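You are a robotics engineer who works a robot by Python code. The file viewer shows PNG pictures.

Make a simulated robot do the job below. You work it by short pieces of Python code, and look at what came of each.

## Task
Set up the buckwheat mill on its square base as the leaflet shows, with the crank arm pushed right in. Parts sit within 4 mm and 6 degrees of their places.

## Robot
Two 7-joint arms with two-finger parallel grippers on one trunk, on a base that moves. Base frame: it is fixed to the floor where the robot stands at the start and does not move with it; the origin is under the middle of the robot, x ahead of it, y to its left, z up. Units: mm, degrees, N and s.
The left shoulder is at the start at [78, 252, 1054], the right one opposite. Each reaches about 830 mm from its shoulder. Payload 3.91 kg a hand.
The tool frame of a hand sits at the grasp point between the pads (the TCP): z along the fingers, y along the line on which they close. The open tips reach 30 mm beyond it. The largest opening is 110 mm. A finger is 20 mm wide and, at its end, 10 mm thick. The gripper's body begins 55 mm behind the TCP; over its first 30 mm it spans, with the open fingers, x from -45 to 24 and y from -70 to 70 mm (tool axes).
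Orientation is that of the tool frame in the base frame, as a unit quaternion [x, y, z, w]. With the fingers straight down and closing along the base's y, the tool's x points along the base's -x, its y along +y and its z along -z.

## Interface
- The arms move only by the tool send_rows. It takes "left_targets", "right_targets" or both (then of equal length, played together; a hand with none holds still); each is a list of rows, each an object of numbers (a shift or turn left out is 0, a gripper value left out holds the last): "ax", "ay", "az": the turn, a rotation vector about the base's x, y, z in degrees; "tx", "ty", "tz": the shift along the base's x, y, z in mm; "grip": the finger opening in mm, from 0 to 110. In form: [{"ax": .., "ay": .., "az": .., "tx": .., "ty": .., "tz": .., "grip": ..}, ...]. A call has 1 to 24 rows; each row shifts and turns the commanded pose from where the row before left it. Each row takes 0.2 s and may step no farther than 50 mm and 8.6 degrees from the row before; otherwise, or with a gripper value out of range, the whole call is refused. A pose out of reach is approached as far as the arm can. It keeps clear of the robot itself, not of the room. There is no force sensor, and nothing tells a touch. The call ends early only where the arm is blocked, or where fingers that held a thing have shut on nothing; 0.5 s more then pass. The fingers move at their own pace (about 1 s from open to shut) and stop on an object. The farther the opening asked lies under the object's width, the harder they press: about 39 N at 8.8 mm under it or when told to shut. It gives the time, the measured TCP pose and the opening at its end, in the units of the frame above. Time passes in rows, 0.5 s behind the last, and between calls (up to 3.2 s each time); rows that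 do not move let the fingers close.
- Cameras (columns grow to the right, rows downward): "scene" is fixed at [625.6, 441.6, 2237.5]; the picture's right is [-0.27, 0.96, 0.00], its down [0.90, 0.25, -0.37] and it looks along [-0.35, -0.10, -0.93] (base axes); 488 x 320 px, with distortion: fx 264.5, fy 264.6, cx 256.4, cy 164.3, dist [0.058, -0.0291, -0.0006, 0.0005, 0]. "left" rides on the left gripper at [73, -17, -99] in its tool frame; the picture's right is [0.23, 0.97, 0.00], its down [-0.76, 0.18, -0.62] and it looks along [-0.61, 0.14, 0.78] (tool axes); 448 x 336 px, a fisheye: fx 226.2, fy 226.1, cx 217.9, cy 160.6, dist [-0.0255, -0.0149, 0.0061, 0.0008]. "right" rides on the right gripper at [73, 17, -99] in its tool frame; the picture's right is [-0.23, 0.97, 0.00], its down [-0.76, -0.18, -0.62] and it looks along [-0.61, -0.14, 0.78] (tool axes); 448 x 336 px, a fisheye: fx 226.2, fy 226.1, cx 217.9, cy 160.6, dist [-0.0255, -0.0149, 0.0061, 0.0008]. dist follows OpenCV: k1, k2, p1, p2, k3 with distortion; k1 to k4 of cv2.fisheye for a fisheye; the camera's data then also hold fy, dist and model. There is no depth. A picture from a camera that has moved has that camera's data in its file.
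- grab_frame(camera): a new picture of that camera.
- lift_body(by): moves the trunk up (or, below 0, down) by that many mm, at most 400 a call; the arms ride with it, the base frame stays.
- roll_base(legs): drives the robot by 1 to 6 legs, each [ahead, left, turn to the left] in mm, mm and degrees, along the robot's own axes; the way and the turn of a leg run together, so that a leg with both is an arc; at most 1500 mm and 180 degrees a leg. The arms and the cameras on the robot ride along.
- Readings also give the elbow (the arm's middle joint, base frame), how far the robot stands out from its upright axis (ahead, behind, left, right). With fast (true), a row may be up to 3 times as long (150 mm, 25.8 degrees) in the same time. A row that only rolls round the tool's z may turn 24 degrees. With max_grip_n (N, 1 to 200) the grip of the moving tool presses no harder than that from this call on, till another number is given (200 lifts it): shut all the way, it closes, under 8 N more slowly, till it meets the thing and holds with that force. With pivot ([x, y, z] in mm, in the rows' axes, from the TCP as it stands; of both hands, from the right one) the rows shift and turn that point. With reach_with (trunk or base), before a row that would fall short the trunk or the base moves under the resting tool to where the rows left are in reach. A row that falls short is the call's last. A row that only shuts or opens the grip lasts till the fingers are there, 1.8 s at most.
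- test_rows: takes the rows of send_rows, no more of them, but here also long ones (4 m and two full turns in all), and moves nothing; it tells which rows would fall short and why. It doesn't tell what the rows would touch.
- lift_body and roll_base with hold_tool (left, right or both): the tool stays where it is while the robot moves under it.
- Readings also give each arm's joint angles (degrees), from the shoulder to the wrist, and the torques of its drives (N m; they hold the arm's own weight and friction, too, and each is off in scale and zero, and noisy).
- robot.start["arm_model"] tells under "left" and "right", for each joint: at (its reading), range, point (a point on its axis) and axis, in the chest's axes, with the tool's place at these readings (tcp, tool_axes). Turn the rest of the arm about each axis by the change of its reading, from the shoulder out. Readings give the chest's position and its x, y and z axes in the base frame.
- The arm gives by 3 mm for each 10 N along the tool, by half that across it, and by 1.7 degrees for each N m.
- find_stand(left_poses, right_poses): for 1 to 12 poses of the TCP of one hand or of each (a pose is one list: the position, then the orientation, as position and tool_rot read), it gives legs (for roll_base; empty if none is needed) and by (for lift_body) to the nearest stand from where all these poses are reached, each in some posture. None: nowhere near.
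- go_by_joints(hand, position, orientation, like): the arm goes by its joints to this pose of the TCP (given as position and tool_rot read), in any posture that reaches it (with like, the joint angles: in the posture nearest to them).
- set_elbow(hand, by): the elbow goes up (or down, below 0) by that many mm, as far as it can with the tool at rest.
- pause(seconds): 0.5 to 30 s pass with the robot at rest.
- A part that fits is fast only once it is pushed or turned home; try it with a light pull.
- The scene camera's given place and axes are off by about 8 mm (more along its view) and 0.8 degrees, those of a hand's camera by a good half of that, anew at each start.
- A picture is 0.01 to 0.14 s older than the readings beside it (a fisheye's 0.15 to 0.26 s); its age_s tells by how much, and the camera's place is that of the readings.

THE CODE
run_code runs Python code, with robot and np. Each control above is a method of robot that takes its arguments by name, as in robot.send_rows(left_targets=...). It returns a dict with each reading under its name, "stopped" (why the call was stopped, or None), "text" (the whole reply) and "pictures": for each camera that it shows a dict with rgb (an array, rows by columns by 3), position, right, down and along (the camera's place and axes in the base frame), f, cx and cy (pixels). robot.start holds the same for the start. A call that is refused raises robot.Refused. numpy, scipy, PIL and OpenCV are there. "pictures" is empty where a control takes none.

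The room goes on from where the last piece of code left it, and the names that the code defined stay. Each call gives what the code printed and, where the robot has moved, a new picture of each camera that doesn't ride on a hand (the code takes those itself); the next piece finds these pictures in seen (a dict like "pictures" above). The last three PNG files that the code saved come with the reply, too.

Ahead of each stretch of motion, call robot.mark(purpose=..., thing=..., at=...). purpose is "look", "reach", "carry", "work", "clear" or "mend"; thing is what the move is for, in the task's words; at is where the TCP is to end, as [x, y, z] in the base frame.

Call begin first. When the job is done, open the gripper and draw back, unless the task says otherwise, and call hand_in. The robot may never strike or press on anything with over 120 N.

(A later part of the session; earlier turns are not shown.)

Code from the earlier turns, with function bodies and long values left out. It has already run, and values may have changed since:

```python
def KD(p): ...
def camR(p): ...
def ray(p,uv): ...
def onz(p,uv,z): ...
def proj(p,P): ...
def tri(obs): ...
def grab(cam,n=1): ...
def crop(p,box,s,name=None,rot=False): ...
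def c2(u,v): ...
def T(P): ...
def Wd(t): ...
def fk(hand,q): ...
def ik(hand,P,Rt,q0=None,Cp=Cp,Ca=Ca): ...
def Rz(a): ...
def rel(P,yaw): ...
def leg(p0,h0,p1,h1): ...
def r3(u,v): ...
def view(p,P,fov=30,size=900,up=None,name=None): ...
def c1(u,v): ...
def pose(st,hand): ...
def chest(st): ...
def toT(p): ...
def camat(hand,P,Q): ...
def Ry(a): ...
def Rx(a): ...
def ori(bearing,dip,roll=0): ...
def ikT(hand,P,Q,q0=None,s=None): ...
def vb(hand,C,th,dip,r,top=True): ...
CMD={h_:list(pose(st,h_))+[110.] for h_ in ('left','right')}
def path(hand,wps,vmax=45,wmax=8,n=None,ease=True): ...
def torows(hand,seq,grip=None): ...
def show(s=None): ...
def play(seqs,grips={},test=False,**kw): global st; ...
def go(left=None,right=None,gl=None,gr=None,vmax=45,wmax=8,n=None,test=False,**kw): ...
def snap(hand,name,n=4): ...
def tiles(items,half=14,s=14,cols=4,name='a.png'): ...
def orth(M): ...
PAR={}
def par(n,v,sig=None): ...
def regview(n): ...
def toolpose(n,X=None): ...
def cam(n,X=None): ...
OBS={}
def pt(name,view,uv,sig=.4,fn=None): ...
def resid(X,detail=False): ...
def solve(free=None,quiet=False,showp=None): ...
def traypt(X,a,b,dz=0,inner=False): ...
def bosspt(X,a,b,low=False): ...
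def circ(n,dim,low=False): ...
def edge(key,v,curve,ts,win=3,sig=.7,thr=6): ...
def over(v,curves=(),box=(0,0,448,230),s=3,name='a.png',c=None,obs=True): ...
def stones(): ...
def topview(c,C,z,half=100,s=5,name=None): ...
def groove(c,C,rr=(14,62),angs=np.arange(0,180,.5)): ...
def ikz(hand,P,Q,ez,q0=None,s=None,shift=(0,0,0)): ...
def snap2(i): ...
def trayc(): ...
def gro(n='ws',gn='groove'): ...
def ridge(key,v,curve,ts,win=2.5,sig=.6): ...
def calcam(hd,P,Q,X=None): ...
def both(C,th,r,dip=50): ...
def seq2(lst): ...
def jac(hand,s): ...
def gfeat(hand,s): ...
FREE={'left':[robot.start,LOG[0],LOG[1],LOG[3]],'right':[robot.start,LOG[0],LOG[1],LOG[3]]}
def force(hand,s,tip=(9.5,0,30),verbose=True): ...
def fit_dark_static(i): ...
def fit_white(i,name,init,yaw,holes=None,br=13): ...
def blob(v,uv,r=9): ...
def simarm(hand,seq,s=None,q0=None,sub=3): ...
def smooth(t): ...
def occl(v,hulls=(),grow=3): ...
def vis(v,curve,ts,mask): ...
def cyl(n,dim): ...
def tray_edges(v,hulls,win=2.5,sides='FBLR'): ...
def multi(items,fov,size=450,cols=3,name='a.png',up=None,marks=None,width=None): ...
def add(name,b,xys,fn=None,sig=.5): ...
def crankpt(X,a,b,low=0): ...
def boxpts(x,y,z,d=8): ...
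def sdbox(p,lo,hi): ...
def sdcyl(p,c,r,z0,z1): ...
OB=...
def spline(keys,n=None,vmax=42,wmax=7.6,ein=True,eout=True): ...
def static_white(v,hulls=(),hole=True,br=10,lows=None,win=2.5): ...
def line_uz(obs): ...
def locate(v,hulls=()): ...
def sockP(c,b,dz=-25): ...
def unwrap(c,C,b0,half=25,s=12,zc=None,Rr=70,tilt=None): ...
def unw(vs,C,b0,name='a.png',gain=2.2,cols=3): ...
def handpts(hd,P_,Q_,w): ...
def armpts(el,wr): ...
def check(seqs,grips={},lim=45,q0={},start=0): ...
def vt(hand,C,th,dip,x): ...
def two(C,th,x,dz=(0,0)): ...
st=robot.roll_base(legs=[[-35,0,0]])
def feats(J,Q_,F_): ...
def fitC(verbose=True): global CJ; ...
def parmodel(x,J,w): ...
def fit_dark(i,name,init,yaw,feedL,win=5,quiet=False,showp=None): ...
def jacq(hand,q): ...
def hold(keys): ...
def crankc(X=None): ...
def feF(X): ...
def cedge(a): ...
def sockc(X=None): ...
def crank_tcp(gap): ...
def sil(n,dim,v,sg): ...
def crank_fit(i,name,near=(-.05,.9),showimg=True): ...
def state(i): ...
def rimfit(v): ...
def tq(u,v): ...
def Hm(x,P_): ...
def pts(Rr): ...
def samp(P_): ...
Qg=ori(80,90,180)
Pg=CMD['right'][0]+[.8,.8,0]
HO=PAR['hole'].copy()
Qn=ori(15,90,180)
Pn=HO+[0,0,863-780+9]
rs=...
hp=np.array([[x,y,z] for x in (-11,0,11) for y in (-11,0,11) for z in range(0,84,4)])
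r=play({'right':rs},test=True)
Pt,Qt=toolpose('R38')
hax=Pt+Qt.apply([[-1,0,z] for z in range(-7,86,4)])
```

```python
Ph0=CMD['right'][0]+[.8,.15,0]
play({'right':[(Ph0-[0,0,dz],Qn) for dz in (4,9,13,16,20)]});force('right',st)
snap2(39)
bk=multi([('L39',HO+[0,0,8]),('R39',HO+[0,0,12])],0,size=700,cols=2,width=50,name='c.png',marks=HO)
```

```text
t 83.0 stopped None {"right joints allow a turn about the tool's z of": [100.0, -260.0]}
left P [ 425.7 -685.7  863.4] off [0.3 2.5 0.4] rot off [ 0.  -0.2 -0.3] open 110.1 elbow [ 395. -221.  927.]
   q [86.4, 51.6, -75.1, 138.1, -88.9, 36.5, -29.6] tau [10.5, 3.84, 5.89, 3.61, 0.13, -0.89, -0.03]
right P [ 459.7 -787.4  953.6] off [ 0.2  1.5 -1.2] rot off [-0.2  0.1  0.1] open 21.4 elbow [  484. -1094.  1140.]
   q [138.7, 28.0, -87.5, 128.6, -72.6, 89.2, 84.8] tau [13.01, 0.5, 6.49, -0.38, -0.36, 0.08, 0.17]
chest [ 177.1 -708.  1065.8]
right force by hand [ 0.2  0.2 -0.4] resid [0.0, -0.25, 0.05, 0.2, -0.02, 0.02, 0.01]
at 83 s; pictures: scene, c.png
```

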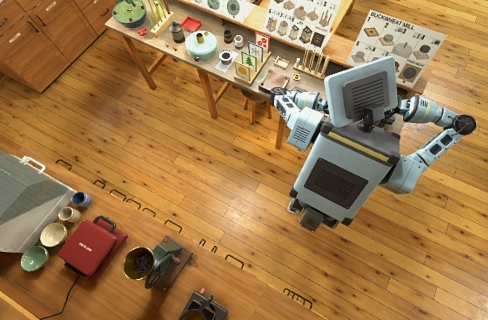

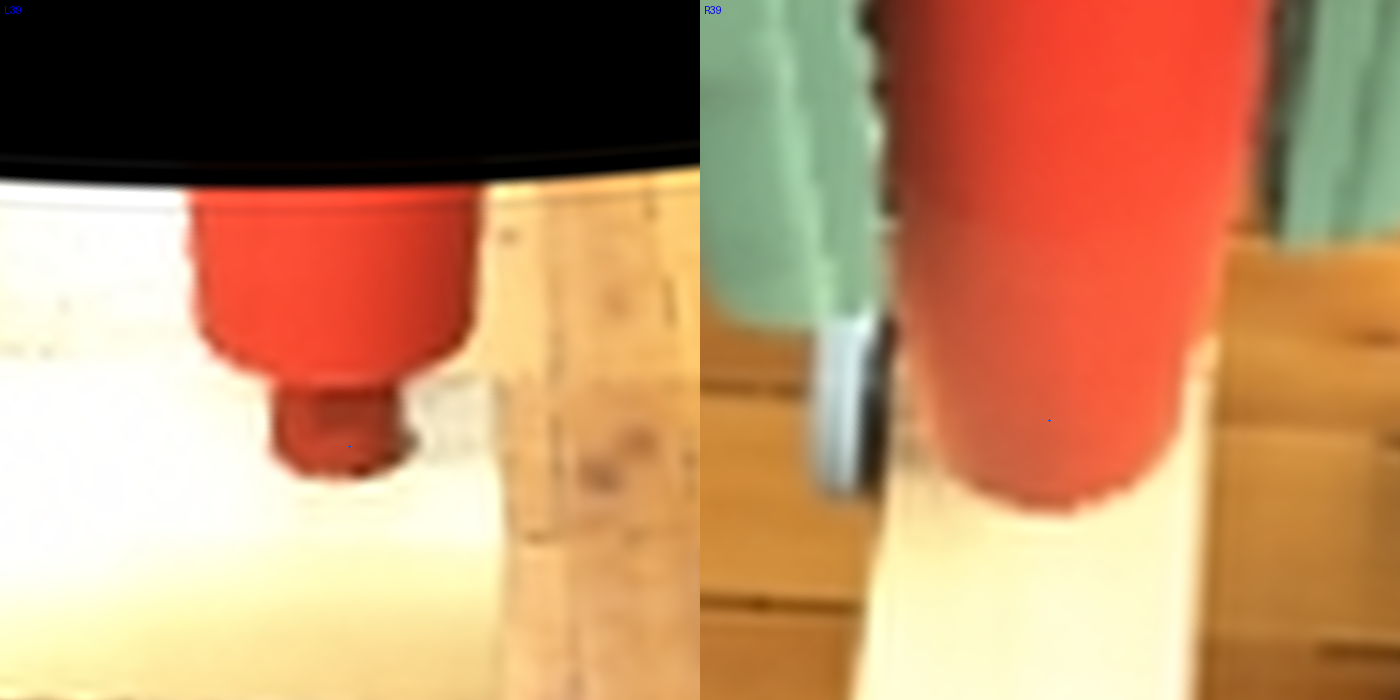

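```python
robot.mark(purpose='work',thing='press the red handle home',at=Wd(Ph0-[0,0,30]).tolist())
play({'right':[(Ph0-[0,0,dz],Qn) for dz in (24,28,31,33)]});force('right',st)
snap2(40)
bk=multi([('L40',HO+[0,0,8]),('R40',HO+[0,0,12])],0,size=700,cols=2,width=50,name='c.png',marks=HO)
over('L40',[],box=(0,0,448,200),name='a.png')
# upper stone against the lower one and the base, from all pictures since the push
ALLV=['L35','R35','R36','R37','L38','R38','L39','R39']
mill=np.vstack([cyl('dsG','ddim'),cyl('wsF','wdim')])
par('wsG',PAR['wsF'],[2,2,.2]);par('dsG',PAR['dsG'],[3,3,.3])
for w in (3,2):
    for v in ('L35','L38','L39'):
        edge('dlow',v,circ('dsG','ddim',True),np.arange(70,165,10),w);edge('wlow',v,circ('wsG','wdim',True),np.r_[np.arange(75,115,8),np.arange(168,192,6)],2)
        edge('trayF',v,lambda X,t:traypt(X,-1,t),np.linspace(-.4,.9,8),2);edge('wsil',v,sil('wsG','wdim',v,1),np.arange(8,48,8),2)
    for v in ('R36','R37'):
        edge('dlow',v,circ('dsG','ddim',True),np.arange(-40,70,10),w);edge('wlow',v,circ('wsG','wdim',True),np.arange(-40,60,10),w);tray_edges(v,[mill],sides='LR')
        edge('trayB',v,lambda X,t:traypt(X,1,t),np.linspace(-.9,.8,10),1.6)
    for v in ('R38','R39'):
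        edge('dtop',v,circ('dsG','ddim'),np.arange(120,250,6),w)
        tray_edges(v,[cyl('dsG','ddim'),boxpts((445,505),(-803,-776),(868,885)),handpts('left',*toolpose('L38'),110)],sides='LRF')
    solve(['dsG','wsG','hole']+['v_'+v for v in ALLV],w>2)
print('tray',PAR['tray'])
over('R36',[],box=(0,0,224,240),s=4,name='b.png')
```

```text
t 84.0 stopped None {"right joints allow a turn about the tool's z of": [100.0, -260.0]}
left P [ 425.2 -685.7  863.6] off [-0.2  2.5  0.6] rot off [-0.1 -0.1 -0.3] open 110.1 elbow [ 395. -221.  927.]
   q [86.4, 51.6, -75.1, 138.1, -88.9, 36.5, -29.6] tau [9.93, 3.94, 5.83, 3.16, 0.2, -0.93, -0.08]
right P [ 459.3 -789.1  945.9] off [-0.1 -0.1  4.1] rot off [-0.2 -0.3 -0.1] open 21.4 elbow [  485. -1097.  1137.]
   q [137.7, 28.0, -88.2, 129.2, -74.3, 88.6, 85.2] tau [9.47, -0.07, 3.14, 0.47, -0.63, -0.16, 0.2]
chest [ 176.8 -708.5 1065.9]
right force by hand [  1.8   1.6 -13.6] resid [-0.14, -0.14, 0.12, 0.34, -0.03, 0.02, 0.05]
dsG [575.04, -788.89, 899.44] +- [0.2, 0.2, 0.2]
wsG [573.18, -789.9, 848.81] +- [0.2, 0.3, 0.2]
hole [458.27, -789.21, 883.1] +- [0.3, 0.3, 0.5]
v_L35 [-0.45, 0.31, 0.12, -0.0, -0.01, -0.01] +- [0.2, 0.5, 0.5, 0.1, 0.1, 0.1]
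v_R35 [-0.41, 0.18, -0.58, 0.02, -0.01, -0.02] +- [0.3, 0.3, 0.5, 0.1, 0.1, 0.1]
v_R36 [0.04, -0.57, 1.4, -0.08, 0.04, 0.0] +- [0.4, 0.3, 0.5, 0.1, 0.1, 0.1]
v_R37 [-0.33, -0.31, 0.58, -0.04, 0.02, 0.0] +- [0.4, 0.3, 0.5, 0.1, 0.1, 0.1]
v_L38 [-0.51, 0.16, -0.11, 0.0, 0.01, -0.02] +- [0.3, 0.4, 0.5, 0.1, 0.1, 0.1]
v_R38 [-0.3, -0.81, 0.65, -0.0, -0.0, -0.05] +- [0.3, 0.3, 0.5, 0.1, 0.1, 0.1]
v_L39 [-0.47, 0.03, -0.15, 0.0, 0.01, -0.02] +- [0.3, 0.4, 0.5, 0.1, 0.1, 0.1]
v_R39 [-0.89, -0.16, 2.12, 0.02, -0.02, -0.04] +- [0.3, 0.3, 0.6, 0.1, 0.1, 0.1]
big: {('prior', 'm_right'): 1.4, ('prior', 'fing'): 1.8, ('prior', 'v_L25'): 1.7, ('prior', 'v_R28'): 1.6, ('prior', 'v_R39'): 1.4, ('rackFR', 'R1'): 1.4, ('hole', 'L28'): 1.5}
tray [ 572.6 -788.8  805.9    0. ]
at 84 s; pictures: scene, c.png, a.png, b.png
```

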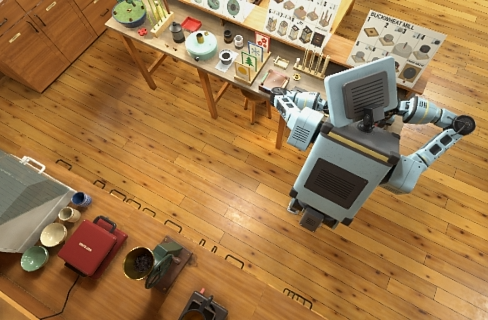

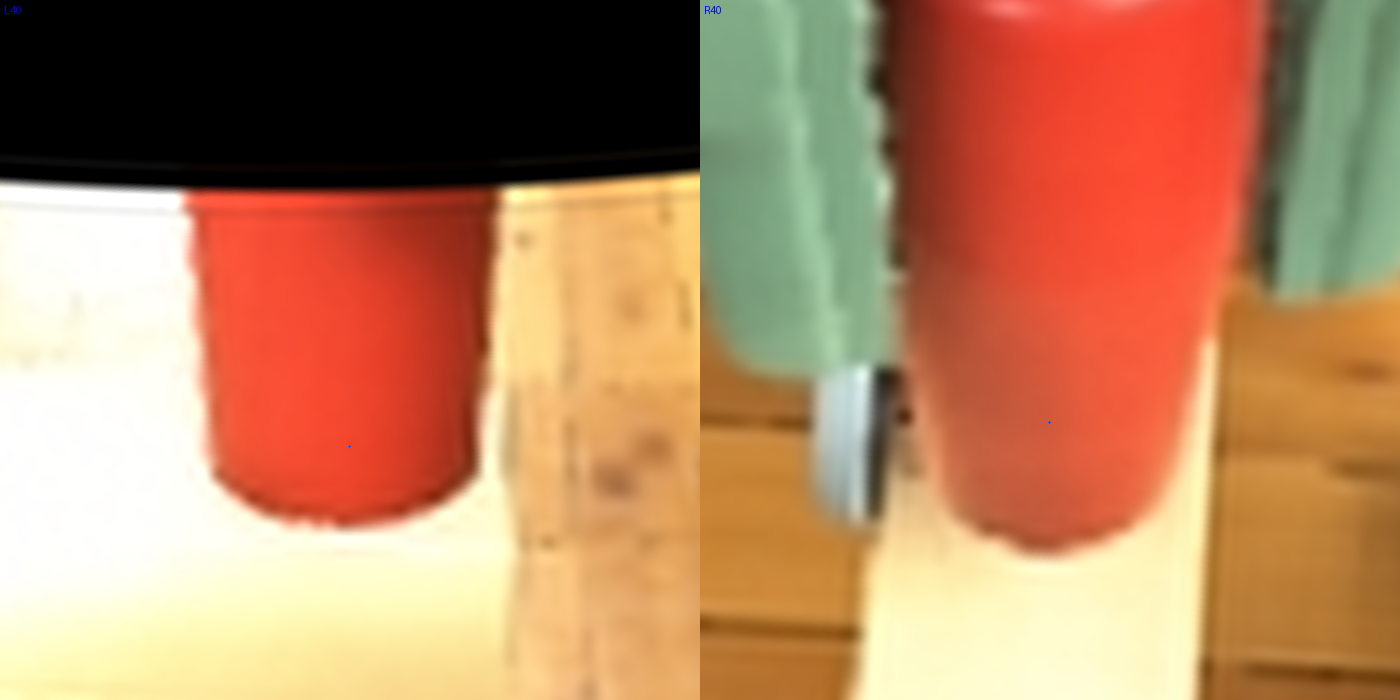

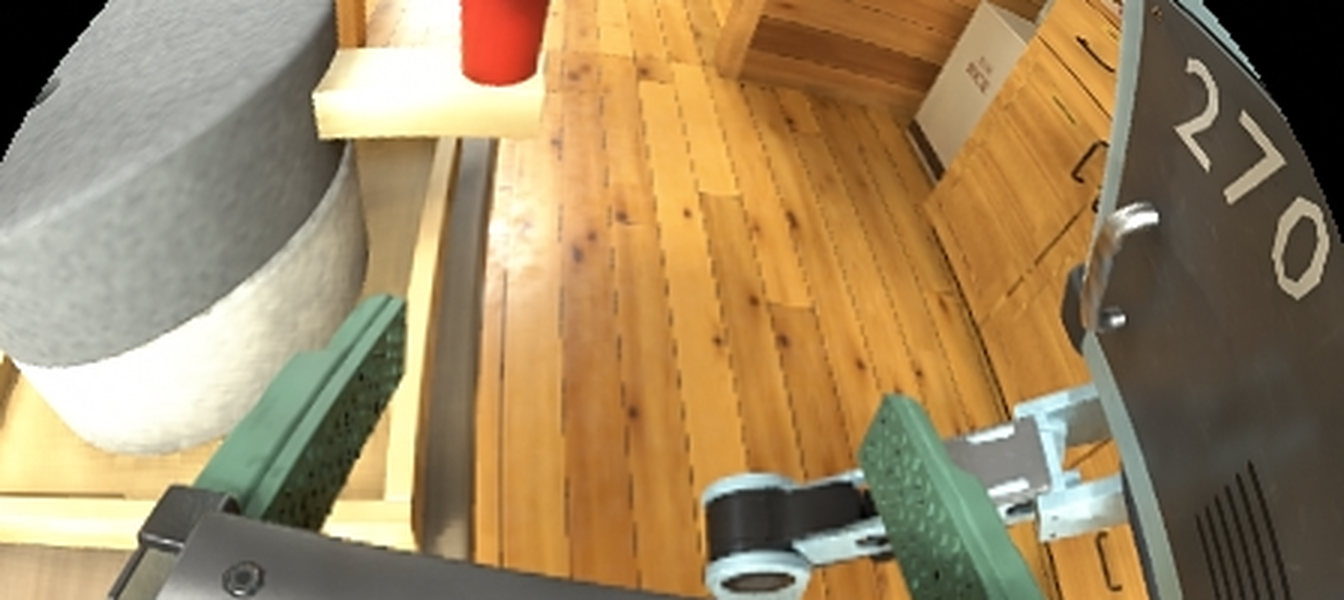

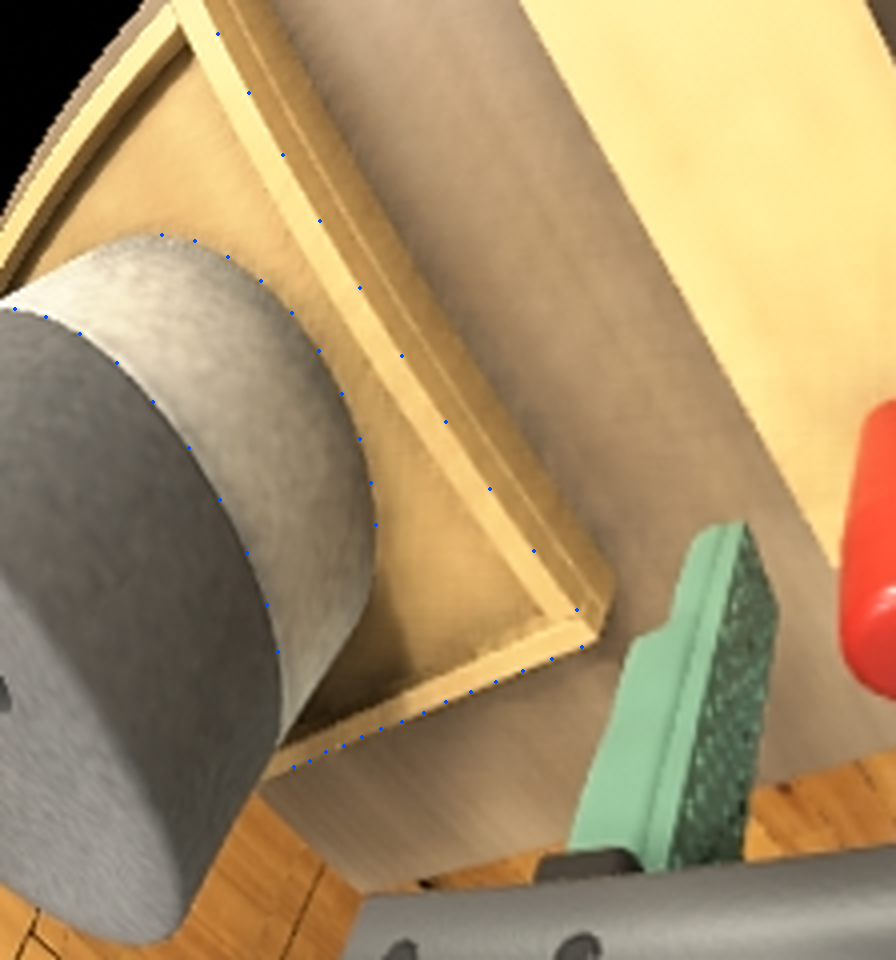

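```python
OB['handleset']=lambda p:sdcyl(p,(458.3,-789.2),11.5,883,954)
P0=Ph0-[0,0,29]
rs=[(P0,Qn),(P0,Qn)]+spline([(P0,Qn),(P0+[0,0,55],Qn),(P0+[8,-25,92],Qn),(P0+[20,-75,105],Qn)],vmax=36)
L_=tuple(CMD['left'][:2])
ls=[L_,L_]+spline([L_,(L_[0]+[25,80,110],L_[1])],n=len(rs)-2)
gr={'right':[None,60]+[110]*(len(rs)-2)}
check({'right':rs,'left':ls},{'right':60},start=1);r=play({'right':rs,'left':ls},gr,test=True)
if 'every row is in reach' in r['text']:
    robot.mark(purpose='clear',thing='assembled buckwheat mill',at=Wd(rs[-1][0]).tolist())
    play({'right':rs,'left':ls},gr)
    snap2(41)
    hax=np.array([[458.3,-789.2,z] for z in range(883,954,5)])
    over('L41',[hax],box=(0,0,448,260),name='a.png');over('R41',[hax],box=(0,0,448,260),name='b.png')
    bk=multi([('L41',(520,-789,880)),('R41',(480,-789,900))],0,size=700,cols=2,width=240,name='c.png',marks=hax)
```

```text
left end q [ 95.  66. -59. 139. -56.  48. -41.] elbow [ 352. -166.  995.] max j4,j6 [140.1  47.5] ik err 0.0
right end q [145.  41. -79. 123. -61. 101.  71.] elbow [  434. -1160.  1166.] max j4,j6 [129.1 101.4] ik err 0.0
{('left', 'tray'): (36, 1), ('left', 'mill'): (37, 1), ('right', 'mill'): (34, 1), ('right', 'crankset'): (34, 1), ('right', 'handleset'): (18, 1), 'hands': (62, 1)}
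every row is in reach
t 86.6 stopped None {"left joints allow a turn about the tool's z of": [140.0, -260.0], "right joints allow a turn about the tool's z of": [110.0, -250.0]}
left P [ 451.  -605.2  974.2] off [0.6 3.  1.2] rot off [-0.1 -0.1 -0.3] open 110.1 elbow [ 349. -165.  995.]
   q [93.9, 65.8, -57.1, 138.6, -56.0, 48.5, -40.9] tau [9.25, 4.14, 5.79, 0.56, 0.29, -0.87, -0.09]
right P [ 479.6 -862.4 1049.5] off [ 0.2  1.5 -1.3] rot off [-0.2 -0.3  0.1] open 110.1 elbow [  433. -1159.  1162.]
   q [145.7, 40.7, -78.8, 123.3, -60.7, 101.3, 71.3] tau [12.77, -0.98, 5.69, -1.98, -0.36, 0.2, 0.2]
chest [ 178.2 -708.5 1064.8]
at 87 s; pictures: scene, a.png, b.png, c.png
```

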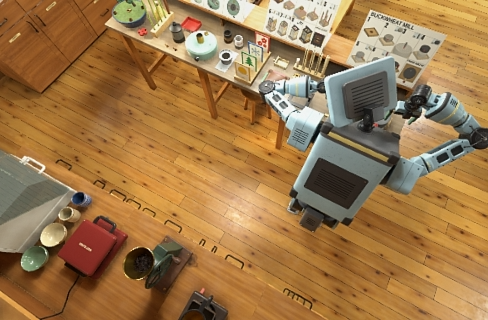

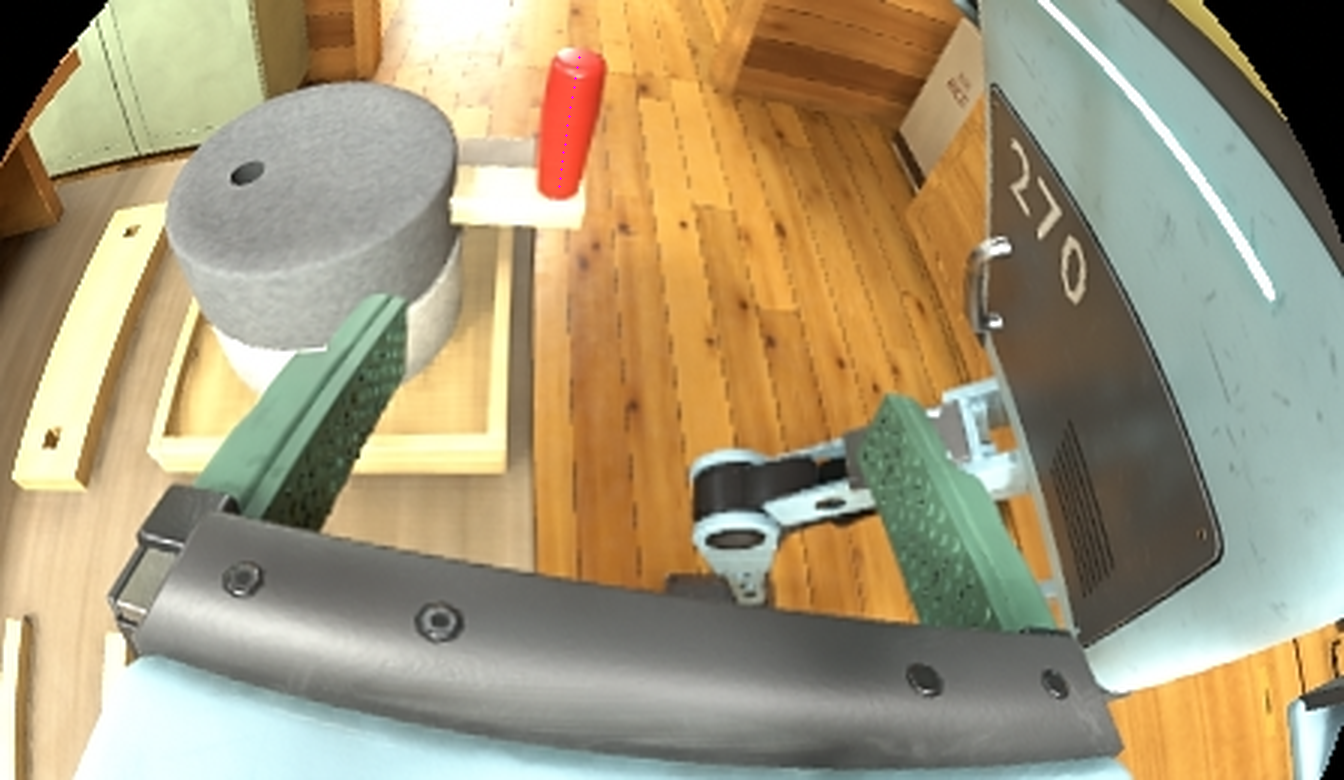

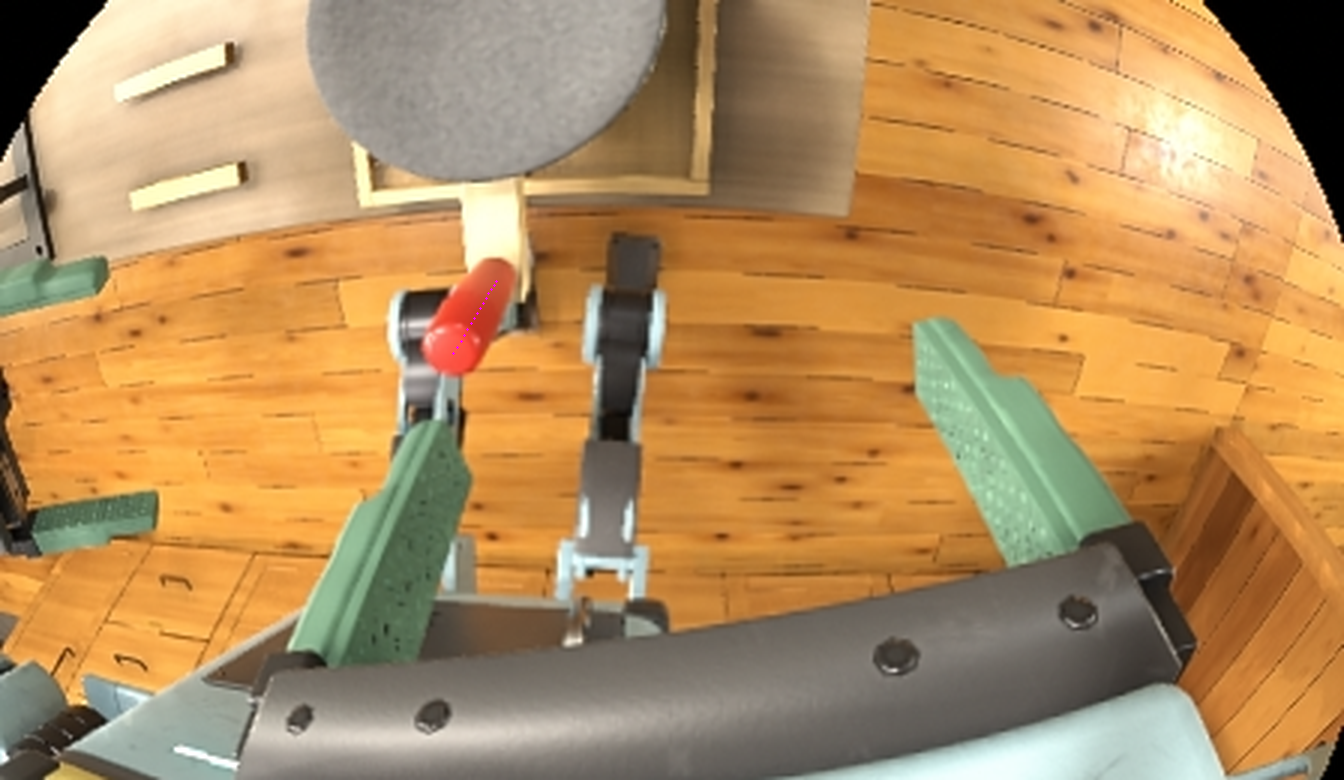

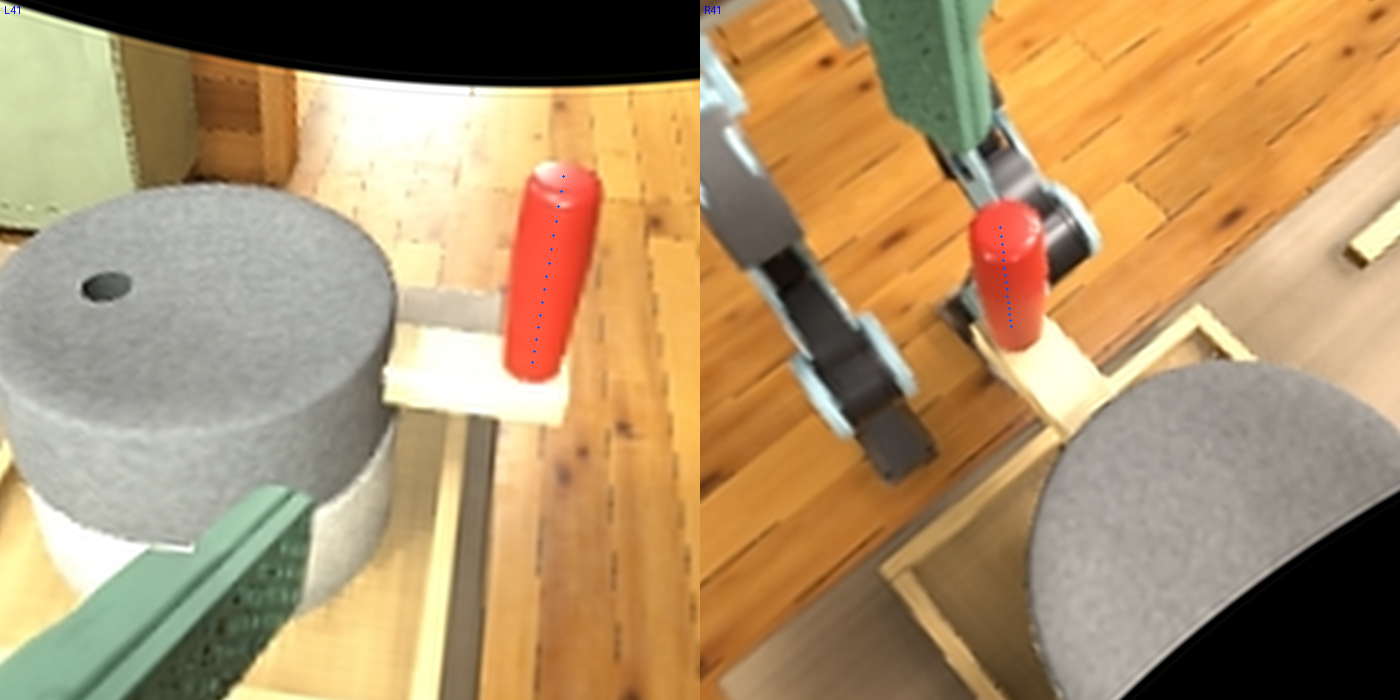

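Request:
hand_in()

```text
Handed in.
```

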